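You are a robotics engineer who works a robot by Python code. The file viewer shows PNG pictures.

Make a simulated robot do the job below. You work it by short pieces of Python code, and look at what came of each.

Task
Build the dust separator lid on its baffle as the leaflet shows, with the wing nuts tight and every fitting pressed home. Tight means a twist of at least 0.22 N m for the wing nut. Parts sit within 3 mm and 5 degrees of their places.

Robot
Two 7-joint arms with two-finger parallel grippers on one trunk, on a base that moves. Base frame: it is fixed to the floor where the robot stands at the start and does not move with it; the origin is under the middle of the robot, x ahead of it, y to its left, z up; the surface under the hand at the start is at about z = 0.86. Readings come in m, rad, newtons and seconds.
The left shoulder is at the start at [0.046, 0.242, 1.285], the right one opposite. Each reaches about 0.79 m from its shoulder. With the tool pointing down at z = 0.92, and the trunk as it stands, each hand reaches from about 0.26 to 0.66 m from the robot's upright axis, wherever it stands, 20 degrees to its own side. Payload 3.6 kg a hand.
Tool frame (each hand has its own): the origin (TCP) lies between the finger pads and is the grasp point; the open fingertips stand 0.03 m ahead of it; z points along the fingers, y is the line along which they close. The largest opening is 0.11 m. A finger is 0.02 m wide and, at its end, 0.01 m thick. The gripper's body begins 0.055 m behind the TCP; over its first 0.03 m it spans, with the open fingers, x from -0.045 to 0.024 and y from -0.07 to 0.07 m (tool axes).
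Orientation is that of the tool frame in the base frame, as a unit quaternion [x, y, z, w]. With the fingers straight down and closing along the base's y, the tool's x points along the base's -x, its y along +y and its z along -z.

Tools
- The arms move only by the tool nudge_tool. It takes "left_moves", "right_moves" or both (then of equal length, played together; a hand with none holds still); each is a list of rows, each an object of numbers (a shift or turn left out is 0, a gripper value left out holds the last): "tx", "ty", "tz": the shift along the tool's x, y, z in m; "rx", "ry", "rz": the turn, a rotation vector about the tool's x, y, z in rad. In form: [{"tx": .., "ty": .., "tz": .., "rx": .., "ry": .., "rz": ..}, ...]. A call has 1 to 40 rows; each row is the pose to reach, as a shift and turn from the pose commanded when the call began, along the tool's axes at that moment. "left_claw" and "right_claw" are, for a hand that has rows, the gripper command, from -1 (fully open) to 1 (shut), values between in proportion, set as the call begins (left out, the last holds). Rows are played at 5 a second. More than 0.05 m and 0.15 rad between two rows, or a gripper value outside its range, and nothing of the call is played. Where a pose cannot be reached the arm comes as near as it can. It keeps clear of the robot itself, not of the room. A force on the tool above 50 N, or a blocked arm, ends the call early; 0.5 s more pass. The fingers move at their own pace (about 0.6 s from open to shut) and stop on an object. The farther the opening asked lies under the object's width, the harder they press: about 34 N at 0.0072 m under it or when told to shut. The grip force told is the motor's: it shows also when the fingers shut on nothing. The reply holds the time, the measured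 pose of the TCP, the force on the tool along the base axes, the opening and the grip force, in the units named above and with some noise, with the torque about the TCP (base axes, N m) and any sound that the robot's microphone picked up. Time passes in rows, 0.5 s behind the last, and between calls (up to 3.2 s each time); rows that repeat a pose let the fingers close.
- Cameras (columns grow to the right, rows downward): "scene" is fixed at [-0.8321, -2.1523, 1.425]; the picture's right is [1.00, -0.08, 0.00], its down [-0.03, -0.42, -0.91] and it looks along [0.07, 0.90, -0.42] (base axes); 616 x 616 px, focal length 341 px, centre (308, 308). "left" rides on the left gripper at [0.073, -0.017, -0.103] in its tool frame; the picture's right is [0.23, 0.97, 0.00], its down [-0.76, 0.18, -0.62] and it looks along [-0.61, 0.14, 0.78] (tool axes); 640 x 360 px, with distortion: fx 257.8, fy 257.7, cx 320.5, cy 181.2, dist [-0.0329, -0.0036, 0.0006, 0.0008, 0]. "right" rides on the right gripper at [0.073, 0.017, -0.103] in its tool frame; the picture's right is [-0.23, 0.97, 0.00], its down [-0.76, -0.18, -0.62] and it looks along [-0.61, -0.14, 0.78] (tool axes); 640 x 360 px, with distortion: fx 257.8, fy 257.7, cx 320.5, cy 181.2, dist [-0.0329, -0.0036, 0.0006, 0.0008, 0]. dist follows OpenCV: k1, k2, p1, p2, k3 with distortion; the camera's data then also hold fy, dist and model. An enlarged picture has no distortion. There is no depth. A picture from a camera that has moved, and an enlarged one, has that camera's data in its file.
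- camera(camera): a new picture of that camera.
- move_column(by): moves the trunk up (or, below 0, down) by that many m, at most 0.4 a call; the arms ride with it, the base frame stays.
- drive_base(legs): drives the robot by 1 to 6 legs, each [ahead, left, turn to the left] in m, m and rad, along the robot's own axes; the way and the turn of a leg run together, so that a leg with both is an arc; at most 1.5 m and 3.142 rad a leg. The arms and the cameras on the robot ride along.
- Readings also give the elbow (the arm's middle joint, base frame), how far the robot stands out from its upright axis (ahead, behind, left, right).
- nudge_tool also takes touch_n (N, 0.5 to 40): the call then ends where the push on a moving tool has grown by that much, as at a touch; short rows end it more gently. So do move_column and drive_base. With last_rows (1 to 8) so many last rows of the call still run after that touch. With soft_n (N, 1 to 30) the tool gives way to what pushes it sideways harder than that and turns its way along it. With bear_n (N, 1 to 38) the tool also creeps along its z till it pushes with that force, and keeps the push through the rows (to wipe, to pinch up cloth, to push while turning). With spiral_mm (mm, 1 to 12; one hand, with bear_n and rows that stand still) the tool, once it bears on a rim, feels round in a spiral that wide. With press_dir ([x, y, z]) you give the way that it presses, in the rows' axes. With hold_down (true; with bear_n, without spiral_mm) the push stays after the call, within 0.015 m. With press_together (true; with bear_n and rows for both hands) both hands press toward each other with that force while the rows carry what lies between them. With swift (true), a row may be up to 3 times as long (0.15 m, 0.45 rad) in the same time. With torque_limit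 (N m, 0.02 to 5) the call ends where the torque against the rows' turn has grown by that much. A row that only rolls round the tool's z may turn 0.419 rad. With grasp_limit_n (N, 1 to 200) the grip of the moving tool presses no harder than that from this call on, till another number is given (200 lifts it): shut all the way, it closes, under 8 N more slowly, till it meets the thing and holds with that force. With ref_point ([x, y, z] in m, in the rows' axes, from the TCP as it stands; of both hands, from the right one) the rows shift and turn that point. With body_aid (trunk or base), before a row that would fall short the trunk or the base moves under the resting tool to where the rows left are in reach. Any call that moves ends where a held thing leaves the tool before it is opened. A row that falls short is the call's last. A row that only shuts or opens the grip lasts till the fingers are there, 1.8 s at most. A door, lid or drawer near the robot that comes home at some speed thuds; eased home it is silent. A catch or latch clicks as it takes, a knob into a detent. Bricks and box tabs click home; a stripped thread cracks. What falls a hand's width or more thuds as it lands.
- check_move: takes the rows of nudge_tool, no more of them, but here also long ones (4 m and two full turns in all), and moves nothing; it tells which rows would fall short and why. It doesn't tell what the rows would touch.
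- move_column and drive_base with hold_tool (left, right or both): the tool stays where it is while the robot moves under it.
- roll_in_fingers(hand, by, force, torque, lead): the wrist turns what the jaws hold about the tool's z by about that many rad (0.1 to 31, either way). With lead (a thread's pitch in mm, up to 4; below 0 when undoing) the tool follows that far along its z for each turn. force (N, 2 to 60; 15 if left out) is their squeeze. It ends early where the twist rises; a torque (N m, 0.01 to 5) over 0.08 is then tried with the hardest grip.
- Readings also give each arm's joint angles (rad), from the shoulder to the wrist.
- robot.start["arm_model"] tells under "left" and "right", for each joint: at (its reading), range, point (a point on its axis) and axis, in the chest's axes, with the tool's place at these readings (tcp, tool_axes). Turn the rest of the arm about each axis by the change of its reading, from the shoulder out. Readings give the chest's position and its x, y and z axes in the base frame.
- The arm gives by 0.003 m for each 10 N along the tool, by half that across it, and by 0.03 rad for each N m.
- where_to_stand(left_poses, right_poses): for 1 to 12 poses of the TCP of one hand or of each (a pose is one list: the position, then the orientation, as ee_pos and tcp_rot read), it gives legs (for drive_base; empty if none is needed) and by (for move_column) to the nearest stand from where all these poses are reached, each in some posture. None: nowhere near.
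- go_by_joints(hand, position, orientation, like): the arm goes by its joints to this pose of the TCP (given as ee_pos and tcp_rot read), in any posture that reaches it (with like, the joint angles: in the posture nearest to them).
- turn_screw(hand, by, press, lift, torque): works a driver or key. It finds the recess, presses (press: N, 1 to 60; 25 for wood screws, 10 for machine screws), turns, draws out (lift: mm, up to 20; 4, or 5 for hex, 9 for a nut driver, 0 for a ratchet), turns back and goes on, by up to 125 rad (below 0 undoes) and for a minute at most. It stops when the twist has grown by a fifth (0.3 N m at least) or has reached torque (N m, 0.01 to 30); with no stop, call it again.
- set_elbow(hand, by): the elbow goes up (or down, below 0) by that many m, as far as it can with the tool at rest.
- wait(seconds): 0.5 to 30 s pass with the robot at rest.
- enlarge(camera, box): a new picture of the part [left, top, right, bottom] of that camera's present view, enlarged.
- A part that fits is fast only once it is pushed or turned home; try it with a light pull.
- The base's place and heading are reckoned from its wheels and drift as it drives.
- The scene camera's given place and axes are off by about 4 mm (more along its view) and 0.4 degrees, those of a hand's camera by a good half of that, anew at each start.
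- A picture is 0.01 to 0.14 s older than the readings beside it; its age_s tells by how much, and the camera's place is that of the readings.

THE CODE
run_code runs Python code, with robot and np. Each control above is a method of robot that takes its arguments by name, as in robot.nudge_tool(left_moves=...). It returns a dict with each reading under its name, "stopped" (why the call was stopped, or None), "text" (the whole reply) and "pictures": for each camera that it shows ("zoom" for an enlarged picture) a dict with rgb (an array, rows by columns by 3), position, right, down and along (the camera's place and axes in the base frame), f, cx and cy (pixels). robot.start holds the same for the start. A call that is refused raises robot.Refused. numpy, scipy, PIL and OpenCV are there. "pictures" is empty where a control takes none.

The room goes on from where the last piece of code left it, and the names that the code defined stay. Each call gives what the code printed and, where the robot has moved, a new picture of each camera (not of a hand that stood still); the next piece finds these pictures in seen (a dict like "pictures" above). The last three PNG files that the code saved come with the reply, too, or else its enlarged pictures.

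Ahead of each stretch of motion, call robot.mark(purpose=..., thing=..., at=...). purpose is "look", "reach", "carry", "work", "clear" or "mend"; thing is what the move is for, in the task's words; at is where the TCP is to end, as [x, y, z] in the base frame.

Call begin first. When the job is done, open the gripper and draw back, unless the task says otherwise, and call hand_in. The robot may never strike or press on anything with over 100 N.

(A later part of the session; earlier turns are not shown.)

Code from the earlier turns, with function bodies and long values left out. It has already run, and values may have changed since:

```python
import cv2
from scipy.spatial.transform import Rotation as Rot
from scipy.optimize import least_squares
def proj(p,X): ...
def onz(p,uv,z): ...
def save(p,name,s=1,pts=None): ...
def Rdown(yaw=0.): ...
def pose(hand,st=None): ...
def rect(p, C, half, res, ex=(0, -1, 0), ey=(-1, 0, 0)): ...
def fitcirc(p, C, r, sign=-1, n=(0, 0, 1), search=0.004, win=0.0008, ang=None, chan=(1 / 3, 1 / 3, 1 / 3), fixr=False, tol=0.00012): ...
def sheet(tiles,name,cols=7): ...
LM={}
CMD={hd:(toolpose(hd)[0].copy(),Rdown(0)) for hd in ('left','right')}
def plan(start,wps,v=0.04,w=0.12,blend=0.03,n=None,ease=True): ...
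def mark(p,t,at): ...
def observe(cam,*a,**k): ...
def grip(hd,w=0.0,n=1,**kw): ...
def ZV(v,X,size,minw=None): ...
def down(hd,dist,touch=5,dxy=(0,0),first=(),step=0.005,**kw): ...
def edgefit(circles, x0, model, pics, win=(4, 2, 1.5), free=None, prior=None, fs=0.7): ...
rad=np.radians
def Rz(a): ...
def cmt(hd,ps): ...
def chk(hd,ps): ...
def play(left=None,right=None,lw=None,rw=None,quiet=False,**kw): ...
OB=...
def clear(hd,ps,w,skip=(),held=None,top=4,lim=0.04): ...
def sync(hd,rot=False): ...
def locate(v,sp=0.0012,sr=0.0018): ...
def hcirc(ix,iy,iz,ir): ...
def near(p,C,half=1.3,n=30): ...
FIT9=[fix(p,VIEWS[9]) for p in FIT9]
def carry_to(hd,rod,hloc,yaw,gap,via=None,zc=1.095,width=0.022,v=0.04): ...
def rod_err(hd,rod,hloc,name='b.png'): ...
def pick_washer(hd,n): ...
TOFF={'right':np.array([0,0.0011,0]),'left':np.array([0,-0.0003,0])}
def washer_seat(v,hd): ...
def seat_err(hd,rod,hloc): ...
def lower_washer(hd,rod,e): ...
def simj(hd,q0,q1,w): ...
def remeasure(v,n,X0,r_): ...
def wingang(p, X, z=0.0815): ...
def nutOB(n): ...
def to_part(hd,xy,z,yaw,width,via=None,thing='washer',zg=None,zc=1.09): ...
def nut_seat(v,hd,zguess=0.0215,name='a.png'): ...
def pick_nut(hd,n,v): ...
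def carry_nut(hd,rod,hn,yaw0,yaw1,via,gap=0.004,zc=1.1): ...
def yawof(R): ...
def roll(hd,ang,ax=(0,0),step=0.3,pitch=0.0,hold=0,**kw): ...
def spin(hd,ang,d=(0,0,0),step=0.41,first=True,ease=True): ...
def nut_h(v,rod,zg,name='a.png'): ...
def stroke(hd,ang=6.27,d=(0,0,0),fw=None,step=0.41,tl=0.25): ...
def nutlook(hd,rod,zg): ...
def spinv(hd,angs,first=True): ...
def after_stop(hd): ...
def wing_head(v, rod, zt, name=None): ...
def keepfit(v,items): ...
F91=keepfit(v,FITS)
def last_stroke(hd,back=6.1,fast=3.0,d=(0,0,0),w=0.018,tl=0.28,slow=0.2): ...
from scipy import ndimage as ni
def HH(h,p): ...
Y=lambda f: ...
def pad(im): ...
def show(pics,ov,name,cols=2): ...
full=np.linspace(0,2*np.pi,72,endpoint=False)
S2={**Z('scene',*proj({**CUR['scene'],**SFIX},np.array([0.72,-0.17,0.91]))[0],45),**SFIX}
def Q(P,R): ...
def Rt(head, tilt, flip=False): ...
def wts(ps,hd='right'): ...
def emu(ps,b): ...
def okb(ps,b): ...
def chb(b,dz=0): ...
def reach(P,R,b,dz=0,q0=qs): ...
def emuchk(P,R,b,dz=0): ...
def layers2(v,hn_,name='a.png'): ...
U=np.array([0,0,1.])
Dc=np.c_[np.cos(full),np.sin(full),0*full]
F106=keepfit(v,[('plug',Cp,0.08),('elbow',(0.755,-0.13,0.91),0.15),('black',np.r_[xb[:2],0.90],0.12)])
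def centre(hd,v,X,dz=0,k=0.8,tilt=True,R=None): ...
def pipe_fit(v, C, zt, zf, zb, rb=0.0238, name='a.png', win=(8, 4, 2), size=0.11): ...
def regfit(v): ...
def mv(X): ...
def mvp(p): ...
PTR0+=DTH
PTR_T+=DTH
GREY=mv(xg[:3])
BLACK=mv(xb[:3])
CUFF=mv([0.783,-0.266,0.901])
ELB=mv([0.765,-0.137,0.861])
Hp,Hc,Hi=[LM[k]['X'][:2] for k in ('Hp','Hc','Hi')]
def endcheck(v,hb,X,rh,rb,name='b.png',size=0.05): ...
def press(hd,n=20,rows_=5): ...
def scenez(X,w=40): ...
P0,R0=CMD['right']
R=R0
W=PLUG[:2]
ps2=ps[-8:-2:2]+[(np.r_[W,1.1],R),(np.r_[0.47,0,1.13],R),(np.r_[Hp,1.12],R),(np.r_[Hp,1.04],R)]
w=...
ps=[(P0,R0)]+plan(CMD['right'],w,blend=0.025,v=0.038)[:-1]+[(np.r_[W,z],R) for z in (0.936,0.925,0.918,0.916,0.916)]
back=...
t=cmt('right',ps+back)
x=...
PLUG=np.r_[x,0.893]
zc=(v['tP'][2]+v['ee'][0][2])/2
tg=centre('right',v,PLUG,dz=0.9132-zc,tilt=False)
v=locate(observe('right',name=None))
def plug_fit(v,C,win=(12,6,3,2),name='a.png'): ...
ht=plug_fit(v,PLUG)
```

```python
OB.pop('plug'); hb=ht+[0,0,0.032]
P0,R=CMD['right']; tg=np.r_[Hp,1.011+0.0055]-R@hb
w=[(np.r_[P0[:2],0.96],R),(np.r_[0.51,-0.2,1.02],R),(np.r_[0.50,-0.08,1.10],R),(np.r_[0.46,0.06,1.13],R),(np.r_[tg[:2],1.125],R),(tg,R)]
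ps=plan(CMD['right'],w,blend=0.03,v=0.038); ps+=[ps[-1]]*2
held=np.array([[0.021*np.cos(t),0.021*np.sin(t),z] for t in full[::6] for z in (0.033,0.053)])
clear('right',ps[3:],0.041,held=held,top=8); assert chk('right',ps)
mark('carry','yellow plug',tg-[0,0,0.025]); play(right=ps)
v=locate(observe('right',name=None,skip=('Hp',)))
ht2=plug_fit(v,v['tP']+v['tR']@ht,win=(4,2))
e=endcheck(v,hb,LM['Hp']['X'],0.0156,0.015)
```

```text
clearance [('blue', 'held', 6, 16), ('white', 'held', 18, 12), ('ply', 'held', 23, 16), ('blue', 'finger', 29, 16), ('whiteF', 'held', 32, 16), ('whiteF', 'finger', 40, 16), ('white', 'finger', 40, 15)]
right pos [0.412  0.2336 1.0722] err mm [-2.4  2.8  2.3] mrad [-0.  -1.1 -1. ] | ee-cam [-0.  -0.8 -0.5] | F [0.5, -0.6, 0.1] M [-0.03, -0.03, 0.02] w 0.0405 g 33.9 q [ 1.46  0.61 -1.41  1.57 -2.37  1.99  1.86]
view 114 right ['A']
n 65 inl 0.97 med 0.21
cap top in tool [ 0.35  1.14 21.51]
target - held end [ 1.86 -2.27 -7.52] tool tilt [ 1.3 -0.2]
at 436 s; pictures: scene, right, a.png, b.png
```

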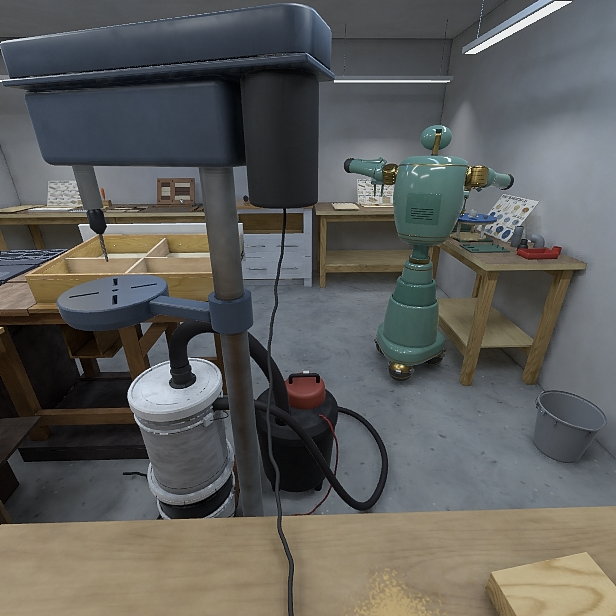

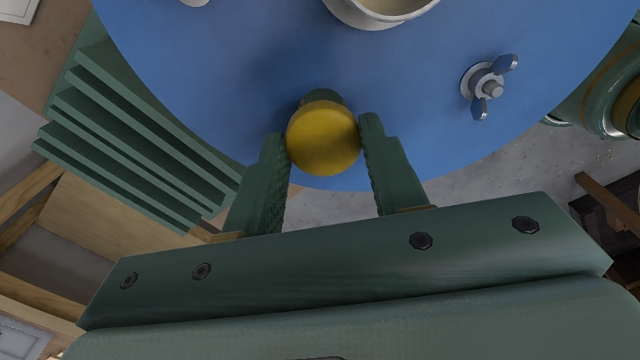

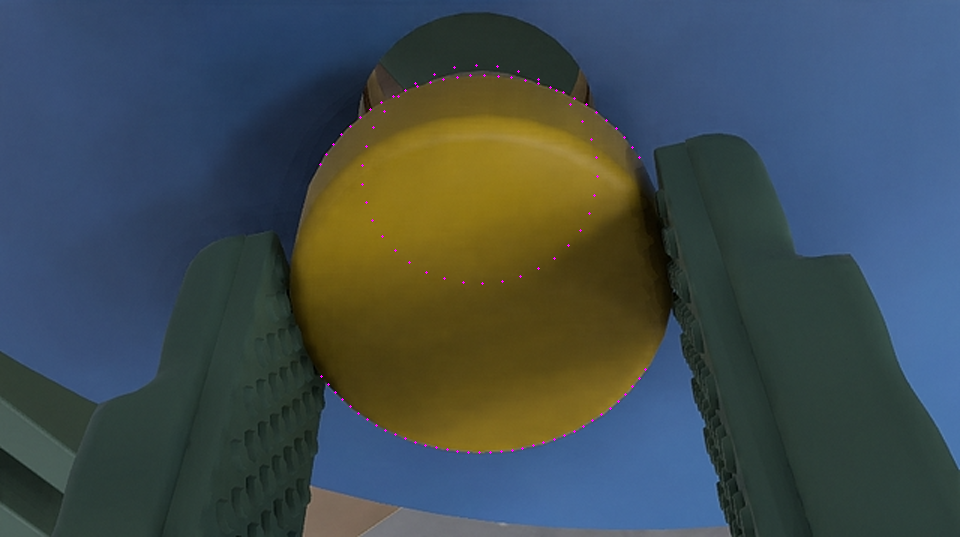

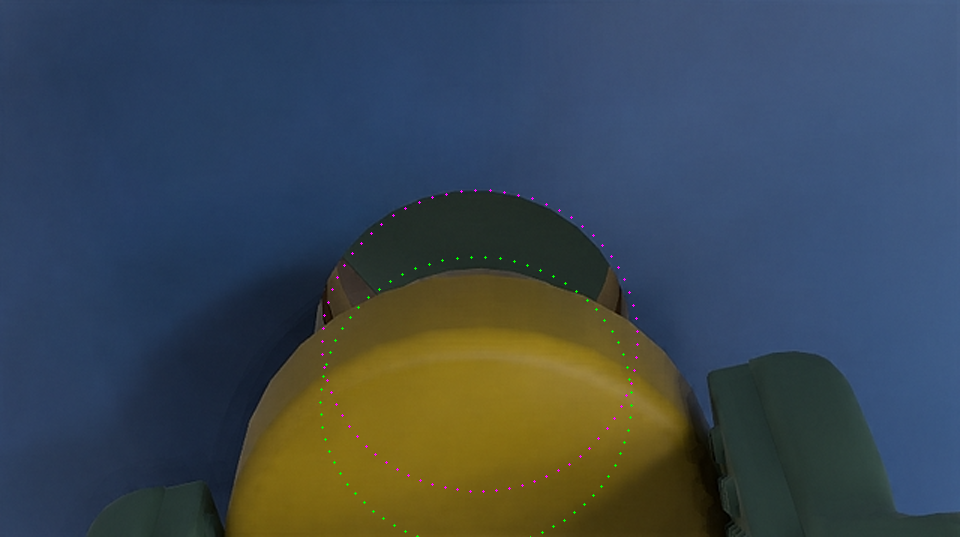

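```python
X=LM['Hp']['X']; p=ZV(v,X,0.05)
x,ov=edgefit([(hcirc(0,1,1.0111,0.0156),near(p,X,1.15,40),[0])],X[:2],None,[p],win=(7,3,2)); print((x-X[:2])*1000)
e=np.r_[x,1.011]-(v['tP']+v['tR']@hb); print(e*1000)
r=down('right',0.030,touch=10,dxy=(e[0]*0.85,e[1]*0.85),first=(0.001,0.003,0.006,0.009,0.012),step=0.004)
v=locate(observe('right',name=None,skip=('Hp',)))
ht2=plug_fit(v,v['tP']+v['tR']@ht,win=(6,3,2)); print('cap top z',(v['tP']+v['tR']@ht2).round(4))
```

```text
n 39 inl 1.0 med 0.24
[0.5019 0.5262]
[ 2.3636 -1.7441 -7.6211]
>> ['heard: snap']
right pos [0.4145 0.2306 1.0434] err mm [-1.9  1.2  3.5] mrad [5.2 1.2 0.2] | ee-cam [ 1.4 -0.8 -0.1] | F [-3.2, 2.9, 2.7] M [0.4, -0.26, -0.02] w 0.0405 g 33.9 q [ 1.4   0.62 -1.41  1.57 -2.39  1.93  1.88]
view 115 right ['A']
n 69 inl 1.0 med 0.21
cap top in tool [ 0.29  1.12 21.45]
cap top z [0.4142 0.2294 1.022 ]
at 438 s; pictures: scene, right, a.png
```

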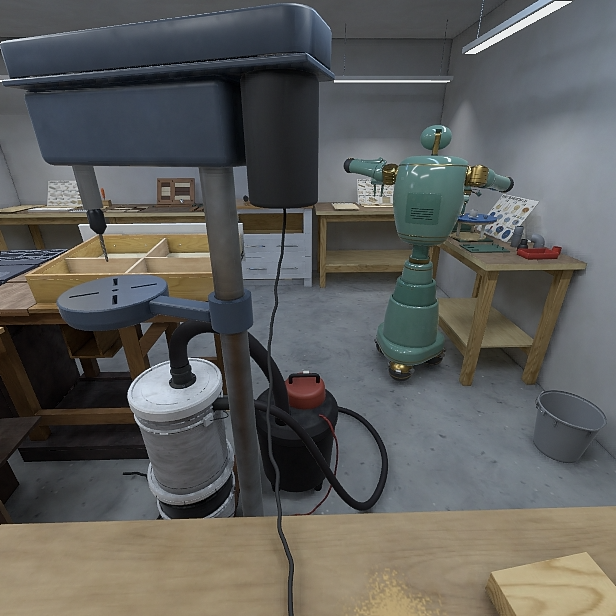

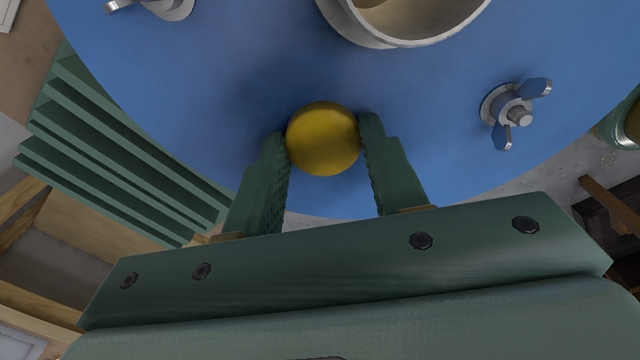

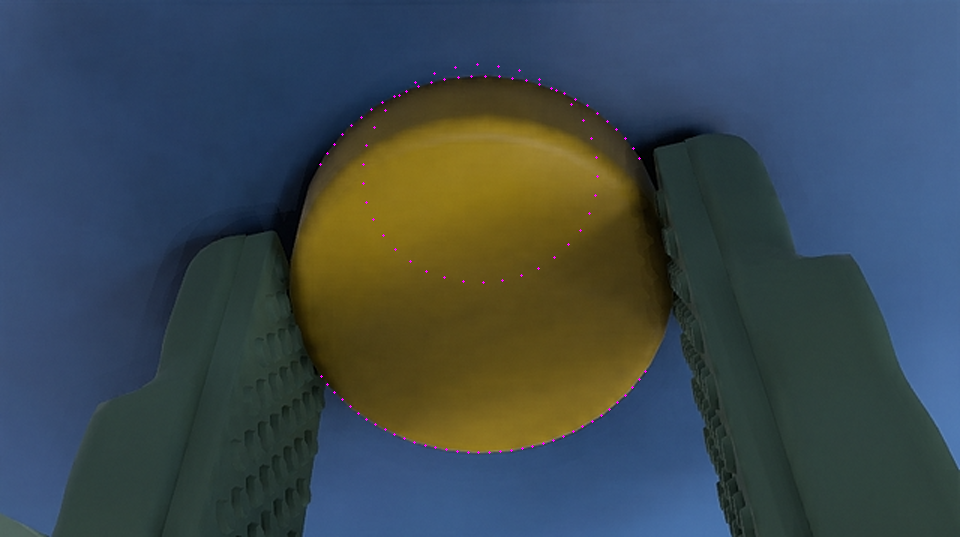

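```python
mark('work','yellow plug',CMD['right'][0])
def press(hd,n=15,rows_=3):
    z0=pose(hd)[0][2]; r=play(**{hd:[CMD[hd]]*rows_},bear_n=n,quiet=True); F=r[hd+'_wrist_force'][2]
    print('F',r[hd+'_wrist_force'],'M',r[hd+'_moment'],'sank mm',round((z0-pose(hd)[0][2])*1000,1)); sync(hd); CMD[hd]=(CMD[hd][0]-[0,0,F*0.0004],CMD[hd][1]); return r
r=press('right',15,4)
OB['plug']=('c',np.r_[Hp,1.017],U,0.021,0.006); LM['Hp']['on']=False
OB['grey']=('c',np.r_[GREY[:2],0.926],U,0.025,0.065); OB['greyF']=('c',np.r_[GREY[:2],0.9485],U,0.033,0.0025)
P0,R0=CMD['right']; ya=yawof(R0)-2*np.pi; yb=PTR0-np.pi; print(np.degrees([ya,yb])); Y=lambda f:Rdown(ya+(yb-ya)*f); R=Y(1); W=GREY[:2]
w=[(np.r_[P0[:2],1.085],R0),(np.r_[0.43,0.19,1.12],Y(0.15)),(np.r_[0.53,0.02,1.12],Y(0.65)),(np.r_[W+[-0.015,0.005],1.085],R),(np.r_[W,1.05],R),(np.r_[W,1.015],R)]
ps=[(P0,R0)]+plan(CMD['right'],w,blend=0.025,v=0.038,w=0.14)[:-1]+[(np.r_[W,z],R) for z in (1.006,0.995,0.988,0.986,0.986)]
print(len(ps)); clear('right',ps,0.07,lim=0.05,top=12)
Rp=Rdown(PTR_T-np.pi)
back=[(np.r_[W,1.15],R),(np.r_[Hi,1.17],Rp),(np.r_[Hi,1.046],Rp)]
t=cmt('right',ps+back); print(t)
```

```text
F [-1.3, 2.6, 16.4] M [0.06, -0.01, 0.0] sank mm 0.4
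[-208.8235 -114.0938]
22
clearance [('blue', 'finger', -5, 0), ('greyF', 'finger', 5, 20), ('leaflet', 'camera', 9, 20), ('grey', 'finger', 10, 17), ('ply', 'finger', 12, 0), ('plug', 'finger', 12, 0), ('white', 'finger', 24, 3), ('elbow', 'finger', 30, 20), ('whiteF', 'finger', 30, 0), ('nutA', 'finger', 31, 0), ('white', 'body', 43, 0), ('rodA', 'finger', 46, 0)]
every row is in reach
at 439 s; pictures: scene
```

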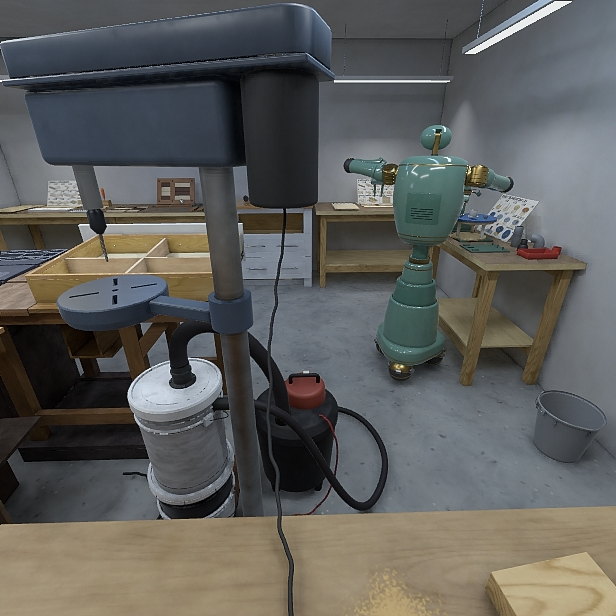

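```python
OFFG=rad(18); yb=PTR0-np.pi+OFFG; R=Y(1); P1=P0+[0,0,0.0062]
w=[(np.r_[P0[:2],1.085],R0),(np.r_[0.43,0.19,1.12],Y(0.15)),(np.r_[0.53,0.02,1.12],Y(0.65)),(np.r_[W+[-0.015,0.0],1.085],R),(np.r_[W,1.05],R),(np.r_[W,1.015],R)]
ps=[(P1,R0)]*2+plan((P1,R0),w,blend=0.025,v=0.038,w=0.14)[:-1]+[(np.r_[W,z],R) for z in (1.006,0.995,0.988,0.986,0.986)]
print(len(ps)); clear('right',ps,0.07,lim=0.05,top=12)
Rp=Rdown(PTR_T-np.pi+OFFG)
back=[(np.r_[W,1.15],R),(np.r_[Hi,1.17],Rp),(np.r_[Hi,1.046],Rp)]
t=cmt('right',ps+back); print(t)
if t.startswith('every'):
    mark('reach','grey inlet pipe',np.r_[W,0.982])
    r=play(right=ps,rw=0.07)
    v=locate(observe('right',name=None))
    p=ZV(v,np.r_[W,0.975],0.12)
    f=fitcirc(p,np.r_[W,0.991],0.0225,0,search=0.005,win=0.0006); print(f['C'],(f['C'][:2]-W)*1000,f['r'],f['q'])
    print('in tool',((v['tR'].T@(f['C']-v['tP'])-TOFF['right'])*1000).round(2))
    save(p,'a.png',1.5,np.vstack([proj(p,f['C']+f['r']*Dc),proj(p,np.r_[f['C'][:2],0.951]+0.033*Dc),proj(p,np.r_[f['C'][:2],0.861]+0.0238*Dc)])-0.5)
```

```text
25
clearance [('blue', 'finger', 2, 0), ('greyF', 'finger', 5, 23), ('grey', 'finger', 10, 20), ('plug', 'finger', 12, 0), ('ply', 'finger', 19, 0), ('leaflet', 'camera', 20, 23), ('white', 'finger', 23, 4), ('elbow', 'finger', 30, 23), ('whiteF', 'finger', 30, 0), ('nutA', 'finger', 34, 0), ('rodA', 'finger', 47, 0), ('white', 'body', 48, 0)]
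every row is in reach
right pos [ 0.6421 -0.0877  0.9855] err mm [ 1.9 -2.7 -0.5] mrad [3.8 0.8 2.7] | ee-cam [-1.   0.3 -0.3] | F [-0.2, 0.3, 0.4] M [0.01, 0.02, -0.04] w 0.0704 g 0.0 q [ 1.42  1.58 -1.74  1.74 -2.04  1.41 -0.63]
view 116 right ['P1', 'P2']
[ 0.6412 -0.0846  0.991 ] [1.0608 0.3616] 0.02261007025936583 0.9888888888888889
in tool [ 5.03 -2.18 -5.6 ]
at 444 s; pictures: scene, right, a.png
```

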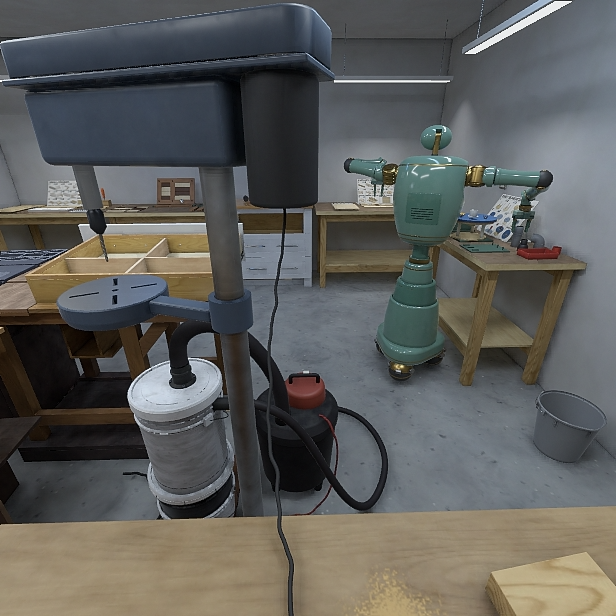

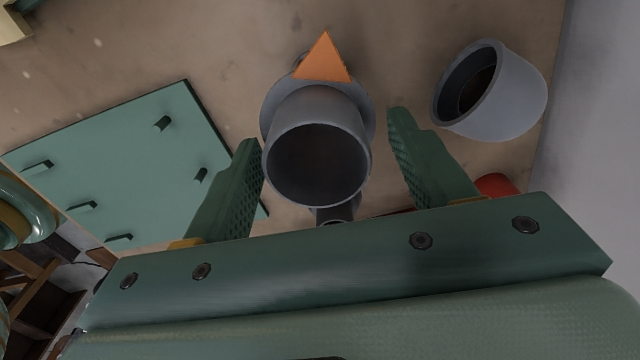

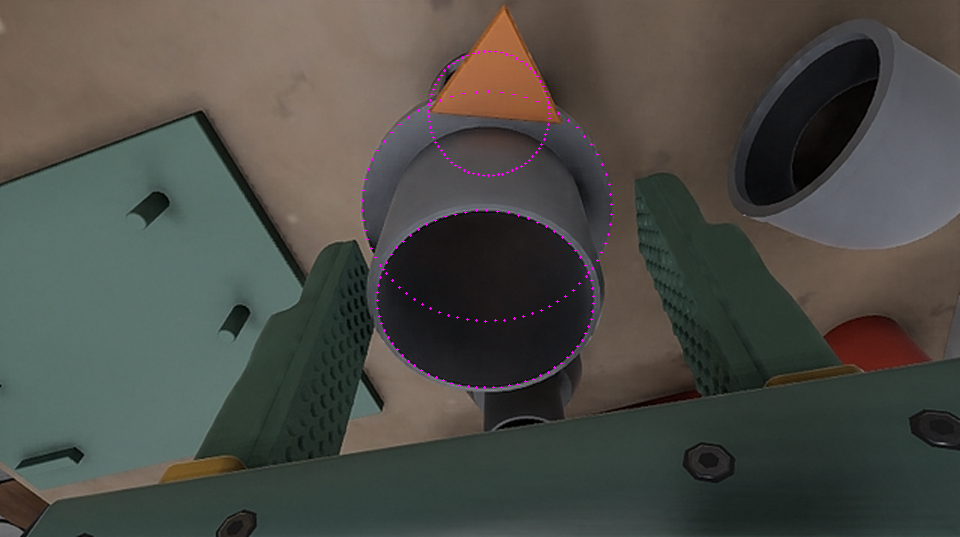

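```python
F116=keepfit(v,[('elbow',ELB+[-0.012,0.01,0.05],0.11)]); V116=v
GREY=f['C'].copy()
tg=centre('right',v,GREY,dz=0.9832-v['tP'][2],k=0.85)
play(right=[tg],quiet=True); grip('right',0.0,n=2)
v=locate(observe('right',name=None))
def grey_fit(v,C,name='a.png',win=(10,5,2),tiltprior=0.003):
    p=ZV(v,C-[0,0,0.025]+v['tR'][:,0]*0.012,0.12); a0=np.arctan2(*(v['cp']-C)[[1,0]])
    def cf(dz,r):
        def g(x):
            F=Rot.from_rotvec([x[3],x[4],0]).as_matrix(); return x[:3]+F[:,2]*dz,F[:,0],F[:,1],r
        return g
    aa=np.linspace(0.55,1.1,14)
    x,ov=edgefit([(cf(0,0.0225),full,[0]),(cf(-0.04,0.033),a0+np.r_[aa,-aa],[0])],np.r_[C,0,0],None,[p],win=win,prior=np.array([0.01,0.01,0.001,tiltprior,tiltprior]))
    ax=Rot.from_rotvec([x[3],x[4],0]).as_matrix()[:,2]
    # pointer: orange pixels on the plane of its top face
    zt=x[2]-0.0385; im=rect(p,np.r_[x[:2],zt],0.06,0.0002).astype(int); m=(im[...,0]-im[...,2]>70)&(im[...,0]>120)
    lab,n=ni.label(m); m=lab==(1+np.argmax(np.bincount(lab.ravel())[1:])); yy,xx=np.nonzero(m)
    q=np.c_[0.06-yy*0.0002,0.06-xx*0.0002]; c=q.mean(0); tri_=cv2.minEnclosingTriangle(q.astype(np.float32).reshape(-1,1,2)*1000)[1].reshape(3,2)/1000
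    k=np.argmax(np.linalg.norm(tri_,axis=1)); b=np.delete(tri_,k,0); d=b[1]-b[0]; nrm=np.array([d[1],-d[0]]); nrm*=np.sign(nrm@c)
    hs=[np.arctan2(u[1],u[0]) for u in (c,tri_[k],nrm)]
    print('pointer heading by centroid, tip, base',np.degrees(hs).round(1),'tip r',np.linalg.norm(tri_[k]).round(4))
    if name: save(p,name,1.5,np.vstack([ov[0],proj(p,x[:3]-ax*0.13+0.0246*Dc[::2]),proj(p,np.c_[tri_+x[:2],[zt]*3])])-0.5)
    t=v['tR'].T@(x[:3]-v['tP']); a=v['tR'].T@(-ax); print('top in tool mm',(t*1000).round(2),'axis in tool',(a*1000).round(0),'tool yaw',np.degrees(yawof(v['tR'])).round(1))
    return t,a,np.angle(np.exp(1j*np.array(hs)).mean())
ht,ha,hp=grey_fit(v,GREY); offp=hp-yawof(v['tR'])
```

```text
right pos [ 0.6416 -0.0822  0.9822] err mm [ 2.8 -1.7 -1.6] mrad [ 4.2 -0.7  1.1] | ee-cam [-1.  -0.5  0.2] | F [0.4, -0.8, 1.8] M [-0.09, -0.01, 0.0] w 0.0493 g 34.1 q [ 1.42  1.57 -1.74  1.74 -2.04  1.4  -0.62]
view 117 right ['P1', 'P2']
n 100 inl 0.93 med 0.15
pointer heading by centroid, tip, base [67.3 66.7 66.6] tip r 0.0504
top in tool mm [ 1.    1.13 -8.16] axis in tool [   0.   -1. 1000.] tool yaw -96.0
at 446 s; pictures: scene, right, a.png
```

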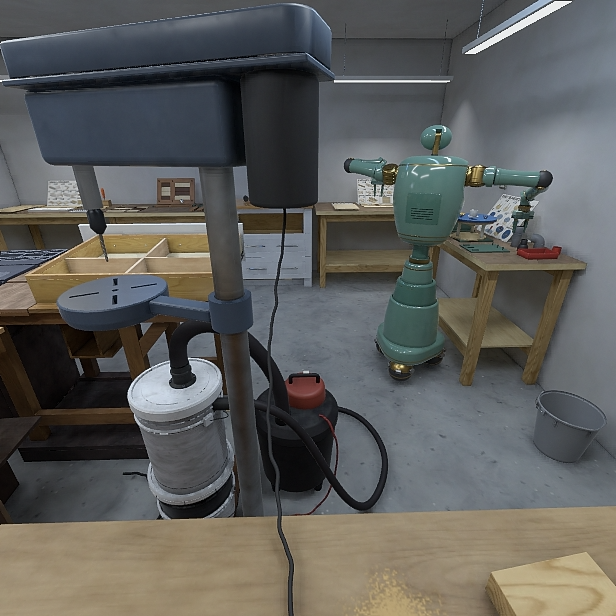

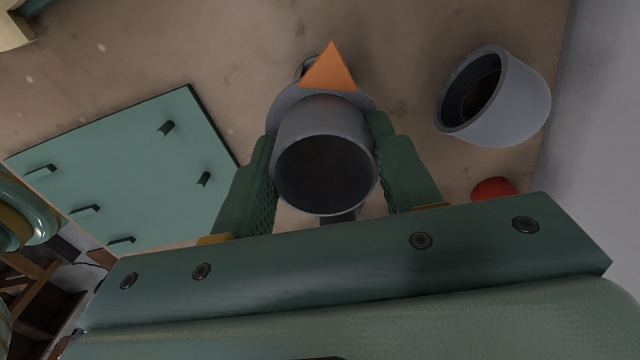

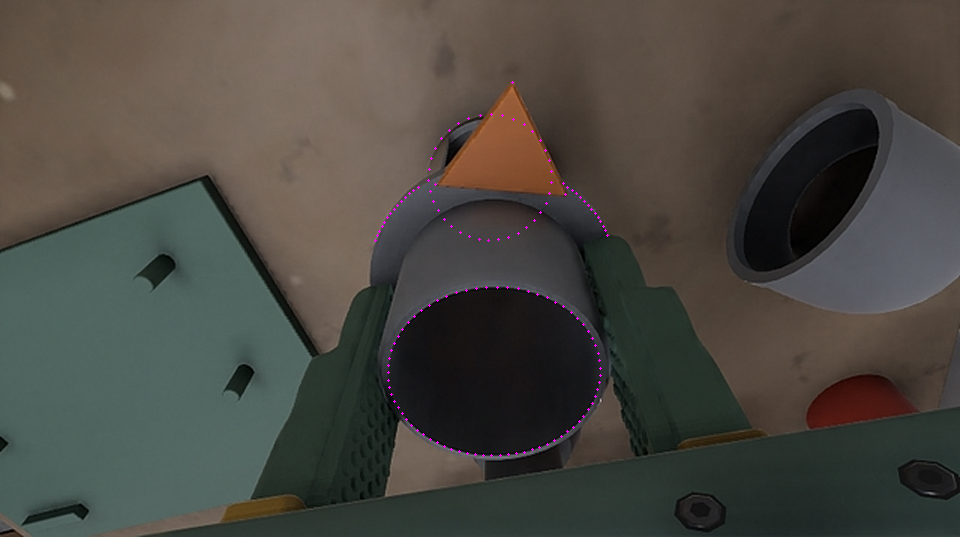

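```python
V117=v; F117=keepfit(v,[('elbow',ELB+[-0.012,0.01,0.05],0.11)]); OB.pop('grey'); OB.pop('greyF')
hb=ht+ha*0.13; P0,R0=CMD['right']; ya=yawof(R0); yb=PTR_T-offp-(yawof(v['tR'])-ya); yb=(yb+np.pi)%(2*np.pi)-np.pi; print(np.degrees([ya,yb])); R=Y(1)
tg=np.r_[Hi,1.011+0.007]-R@hb
w=[(np.r_[P0[:2],1.06],R0),(np.r_[0.625,-0.08,1.16],Y(0.2)),(np.r_[0.50,0.0,1.18],Y(0.75)),(np.r_[tg[:2],1.175],R),(tg,R)]
ps=plan(CMD['right'],w,blend=0.025,v=0.038,w=0.14); ps+=[ps[-1]]*2
held=np.array([[0.025*np.cos(t),0.025*np.sin(t),z] for t in full[::6] for z in (0.06,0.09,0.122)])
clear('right',ps,0.05,held=held,top=10); print(len(ps)); assert chk('right',ps)
mark('carry','grey inlet pipe',tg-[0,0,0.092]); play(right=ps)
v=locate(observe('right',name=None,skip=('Hi',)))
ht2,ha2,hp=grey_fit(v,v['tP']+v['tR']@ht,win=(4,2))
e=endcheck(v,hb,LM['Hi']['X'],0.0256,0.0246,size=0.07)
```

```text
[-96.0938  14.9324]
clearance [('blue', 'held', 7, 18), ('bench', 'held', 12, 0), ('leaflet', 'camera', 22, 0), ('ply', 'held', 24, 18), ('nutB', 'held', 28, 14), ('whiteF', 'held', 35, 18), ('rodB', 'held', 38, 14)]
21
right pos [0.4181 0.0724 1.1402] err mm [ 1.3 -1.1  0.4] mrad [-0.4 -2.7  0.6] | ee-cam [0.  0.6 0.2] | F [-0.5, 0.5, -1.1] M [0.02, 0.01, -0.01] w 0.0493 g 33.9 q [ 1.65  1.1  -1.46  2.2  -2.18  2.06 -1.92]
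view 118 right ['A', 'C']
n 86 inl 0.98 med 0.12
pointer heading by centroid, tip, base [177.5 177.4 177.4] tip r 0.0504
top in tool mm [ 0.99  1.11 -8.2 ] axis in tool [  -1.    1. 1000.] tool yaw 14.9
target - held end [-2.24  3.66 -6.54] tool tilt [ 2.8 -1.7]
at 450 s; pictures: scene, right, a.png, b.png
```

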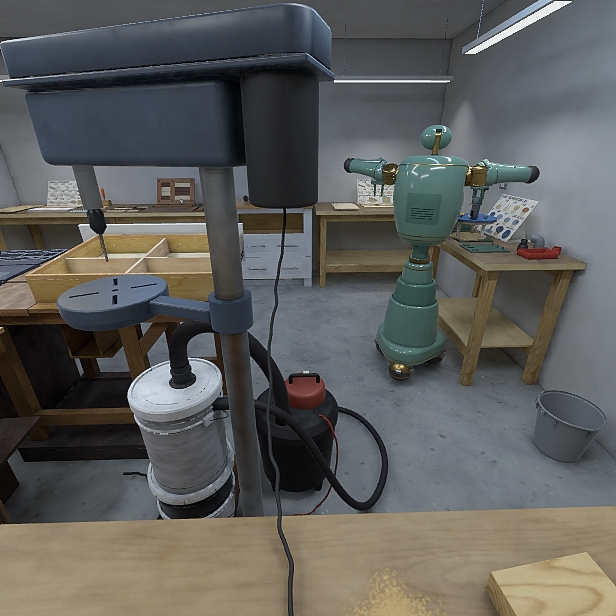

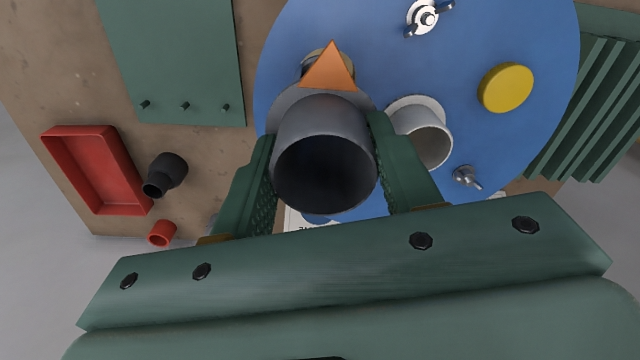

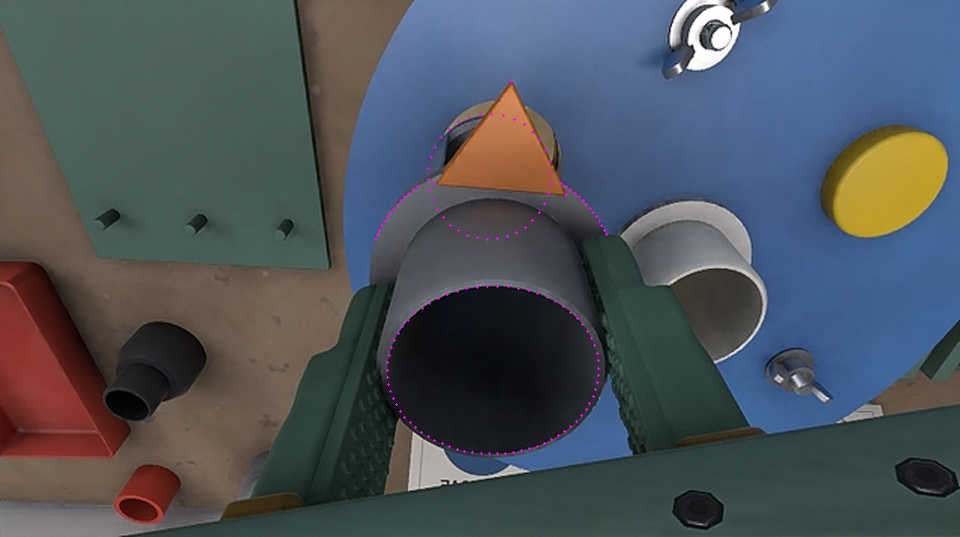

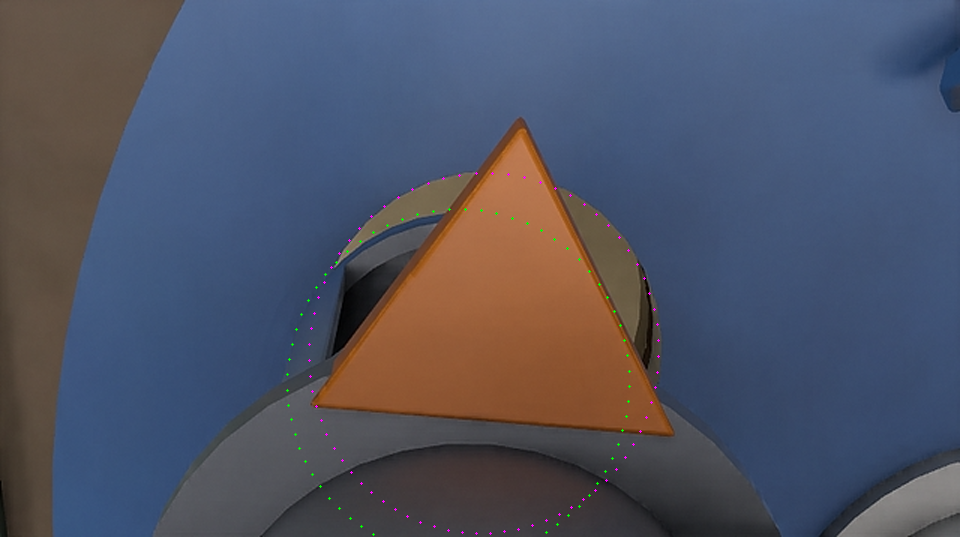

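```python
F118=keepfit(v,[('black',BLACK-[0,0,0.03],0.11),('cuff',CUFF-[0,0,0.02],0.08)])
P,R=CMD['right']; R=Rz(PTR_T-hp)@R; d=np.r_[e[:2]*0.9,0]
play(right=[(P+d*0.6-[0,0,0.001],R),(P+d-[0,0,0.003],R)])
v=locate(observe('right',name=None,skip=('Hi',)))
e=endcheck(v,hb,LM['Hi']['X'],0.0256,0.0246,size=0.06)
```

```text
right pos [0.4144 0.0743 1.1351] err mm [-0.3 -2.4 -1.7] mrad [-2.5 -0.5 -0.4] | ee-cam [1.2 0.9 0.8] | F [0.6, 0.7, -1.9] M [0.0, 0.0, -0.02] w 0.0493 g 33.7 q [ 1.64  1.08 -1.46  2.19 -2.19  2.05 -1.92]
view 119 right ['A', 'C', 'P7', 'P8']
target - held end [ 0.34  0.42 -3.3 ] tool tilt [ 0.9 -2.9]
at 451 s; pictures: scene, right, b.png
```

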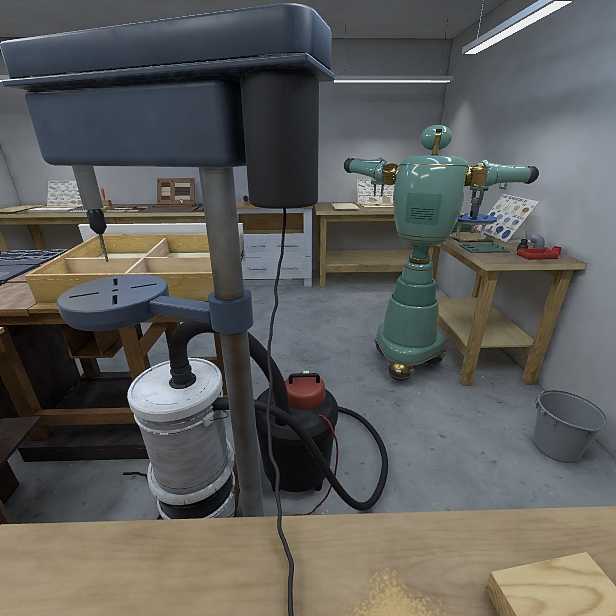

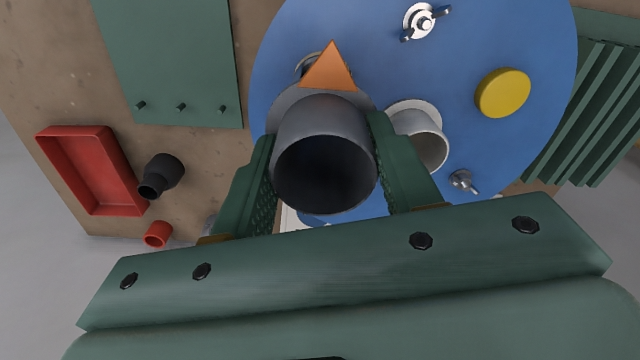

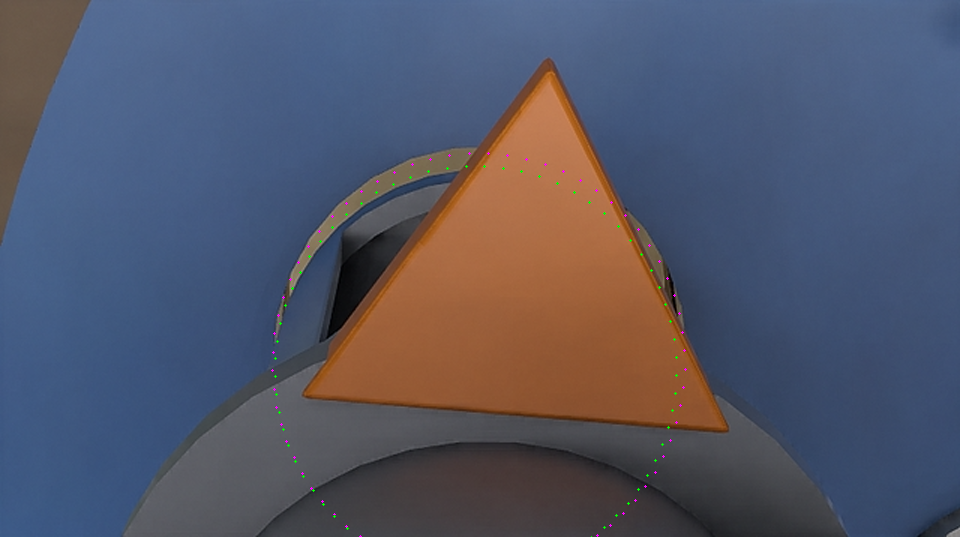

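```python
r=down('right',0.0905,touch=9,dxy=(-0.0005,0.0),first=(0.002,0.005,0.008),step=0.005)
v=locate(observe('right',name=None,skip=('Hi',)))
print('flange underside above lid mm',((v['tP']+v['tR']@ht)[2]-0.045-1.011)*1000)
ht2,ha2,hp=grey_fit(v,v['tP']+v['tR']@ht,win=(6,3,2))
```

```text
>> ['heard: snap', "stopped in row 20 (right hand): the force on the tool changed by as much as was asked; the commanded pose now lies on the row's line, as far along as the tool got"]
right pos [0.4148 0.0764 1.0465] err mm [ 0.5 -0.4 -0. ] mrad [-1.4  2.2  2.4] | ee-cam [1.8 0.  0.1] | F [0.2, -0.3, 1.5] M [-0.01, 0.01, 0.01] w 0.0493 g 34.1 q [ 1.43  1.08 -1.53  2.17 -2.31  1.83 -1.82]
view 120 right ['A']
flange underside above lid mm -1.9583572694943374
n 87 inl 0.87 med 0.29
pointer heading by centroid, tip, base [178.2 178.  178.1] tip r 0.0496
top in tool mm [  1.68   1.35 -10.08] axis in tool [ -13.   -1. 1000.] tool yaw 15.5
at 456 s; pictures: scene, right, a.png
```

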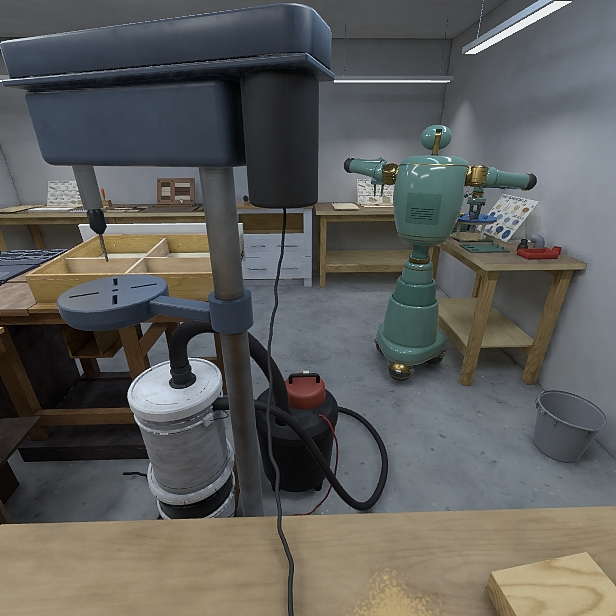

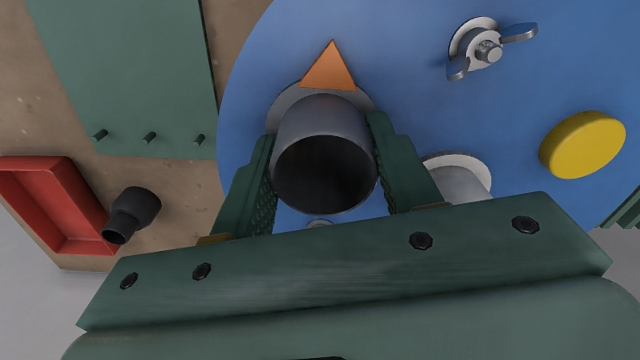

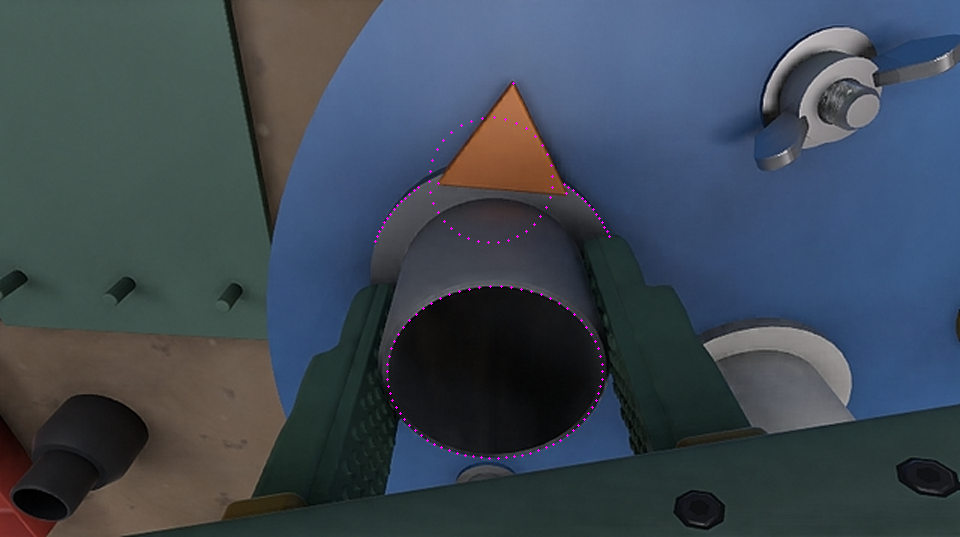

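```python
mark('work','grey inlet pipe',CMD['right'][0]); r=press('right',15,4); FPRESS=r['right_wrist_force'][2]
OB['grey']=('c',np.r_[Hi,1.0335],U,0.025,0.0225); OB['greyF']=('c',np.r_[Hi,1.0135],U,0.033,0.0025); LM['Hi']['on']=False
pe=[F116['elbow'],F117['elbow'],mvp(FIT9[0]),mvp(F106['elbow']),mvp(F91['elbow']),mvp(S2)]
sheet([pad(p['rgb']) for p in pe],'a.png',2)
save(V117['full'],'b.png',1.5)
```

```text
F [1.3, -3.1, 14.4] M [-0.13, 0.14, -0.02] sank mm 0.0
at 457 s; pictures: scene, a.png, b.png
```

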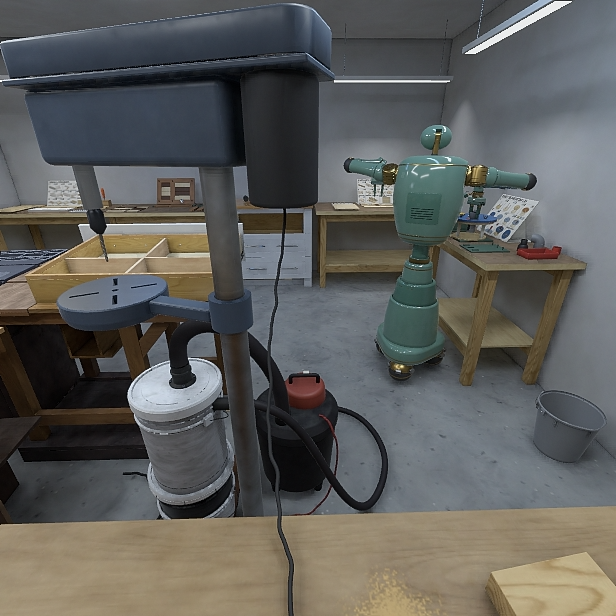

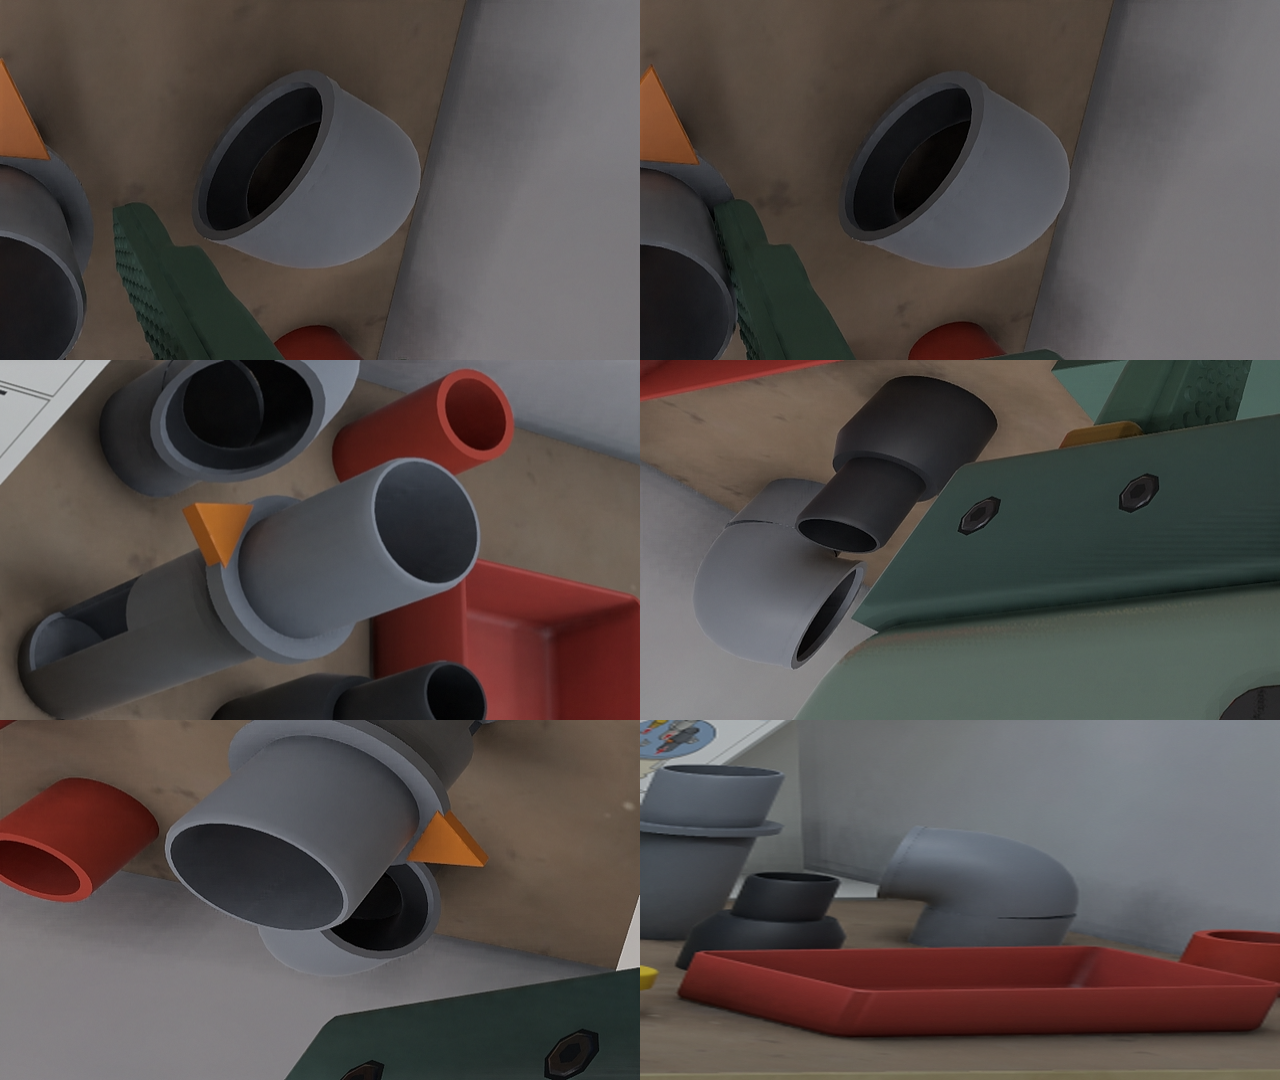

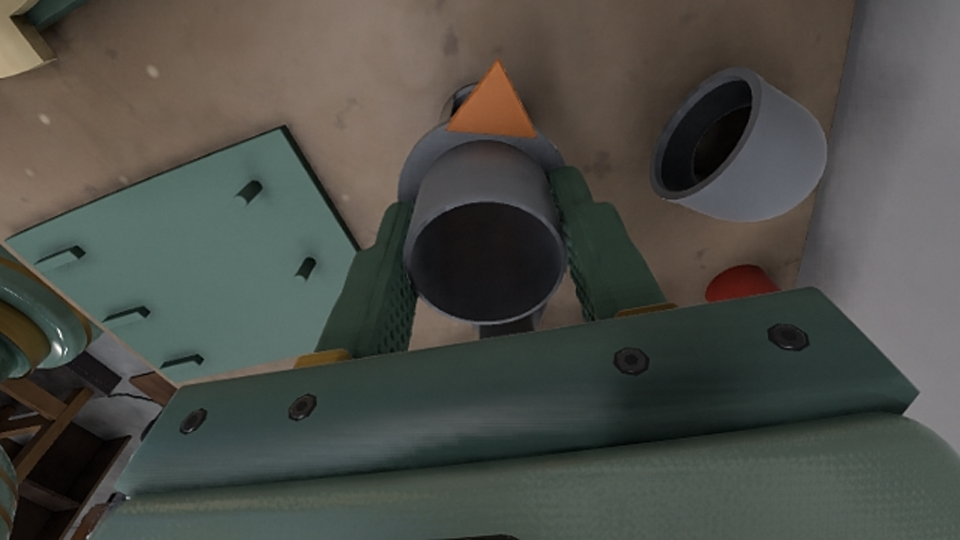

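```python
# hand-picked points on the mouth's outer rim
pts={0:[(305,70),(334,95),(320,150),(275,208),(215,240),(193,212),(205,168),(250,105)],
     2:[(151,60),(165,100),(225,121),(290,100),(325,50),(170,15)],
     3:[(152,306),(160,307),(222,204),(215,203),(175,240),(200,262)],
     4:[(439,180),(420,145),(410,225),(370,237),(330,220)]}
def mouth(x,r): 
    n=np.array([np.cos(x[3]),np.sin(x[3]),0]); return x[:3],np.array([-n[1],n[0],0]),U,r
def f(x):
    C,e1,e2,r=mouth(x,x[4]); t=np.linspace(0,2*np.pi,720); X=C+r*(np.cos(t)[:,None]*e1+np.sin(t)[:,None]*e2); o=[]
    for k,ps_ in pts.items():
        uv=proj(pe[k],X); o+=[np.linalg.norm(uv-q,axis=1).min() for q in ps_]
    return np.array(o)
o=least_squares(f,[0.73,-0.10,0.924,rad(140),0.0285],x_scale=[1e-3,1e-3,1e-3,1e-2,1e-3],diff_step=1e-4); xm=o.x; print(xm,np.degrees(xm[3]),f(xm).round(1))
x0=np.r_[xm,0.0245,0.045,0.0287]
def sock(z): return lambda x:(np.r_[x[:2]-x[6]*np.array([np.cos(x[3]),np.sin(x[3])]),z],np.array([1.,0,0]),np.array([0,1.,0]),x[7])
cs=[(lambda x:mouth(x,x[4]),full,[0,1,2,3]),(lambda x:mouth(x,x[5]),full,[0,1,2]),(sock(0.861),near(pe[2],ELB,1.0,25),[2]),(sock(0.861),near(pe[3],ELB,0.7,20)-0.5,[3])]
xe,ov=edgefit(cs,x0,None,pe,win=(6,3,2),prior=np.array([.01,.01,.01,.1,.002,.002,.005,.0005])); print(xe,np.degrees(xe[3])); ELB=sock(0.861)(xe)[0]; print(ELB)
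ov=[np.vstack([o_,proj(p,sock(0.891)(xe)[0]+0.0287*Dc[::2])]) for o_,p in zip(ov,pe)]
show(pe,ov,'a.png')
for uv in ((465,2),(420,178),(380,355)): print('edge',onz(pe[0],uv,0.861).round(4))
```

```text
[ 0.7324 -0.0998  0.9201  2.4258  0.0286] 138.9896808832281 [3.8 2.  1.3 4.1 2.2 0.1 1.2 1.2 0.1 2.3 3.2 2.2 0.3 3.1 1.9 3.9 4.5 1.3 3.8 1.7 3.3 4.7 7.2 0.6 0.4]
n 356 inl 0.82 med 0.35
[ 0.7315 -0.0985  0.9219  2.3851  0.0279  0.0243  0.0468  0.0283] 136.65402952062013
[ 0.7655 -0.1307  0.861 ]
edge [ 0.8348 -0.0904  0.861 ]
edge [ 0.8325 -0.1619  0.861 ]
edge [ 0.832  -0.2785  0.861 ]
at 457 s; pictures: a.png
```

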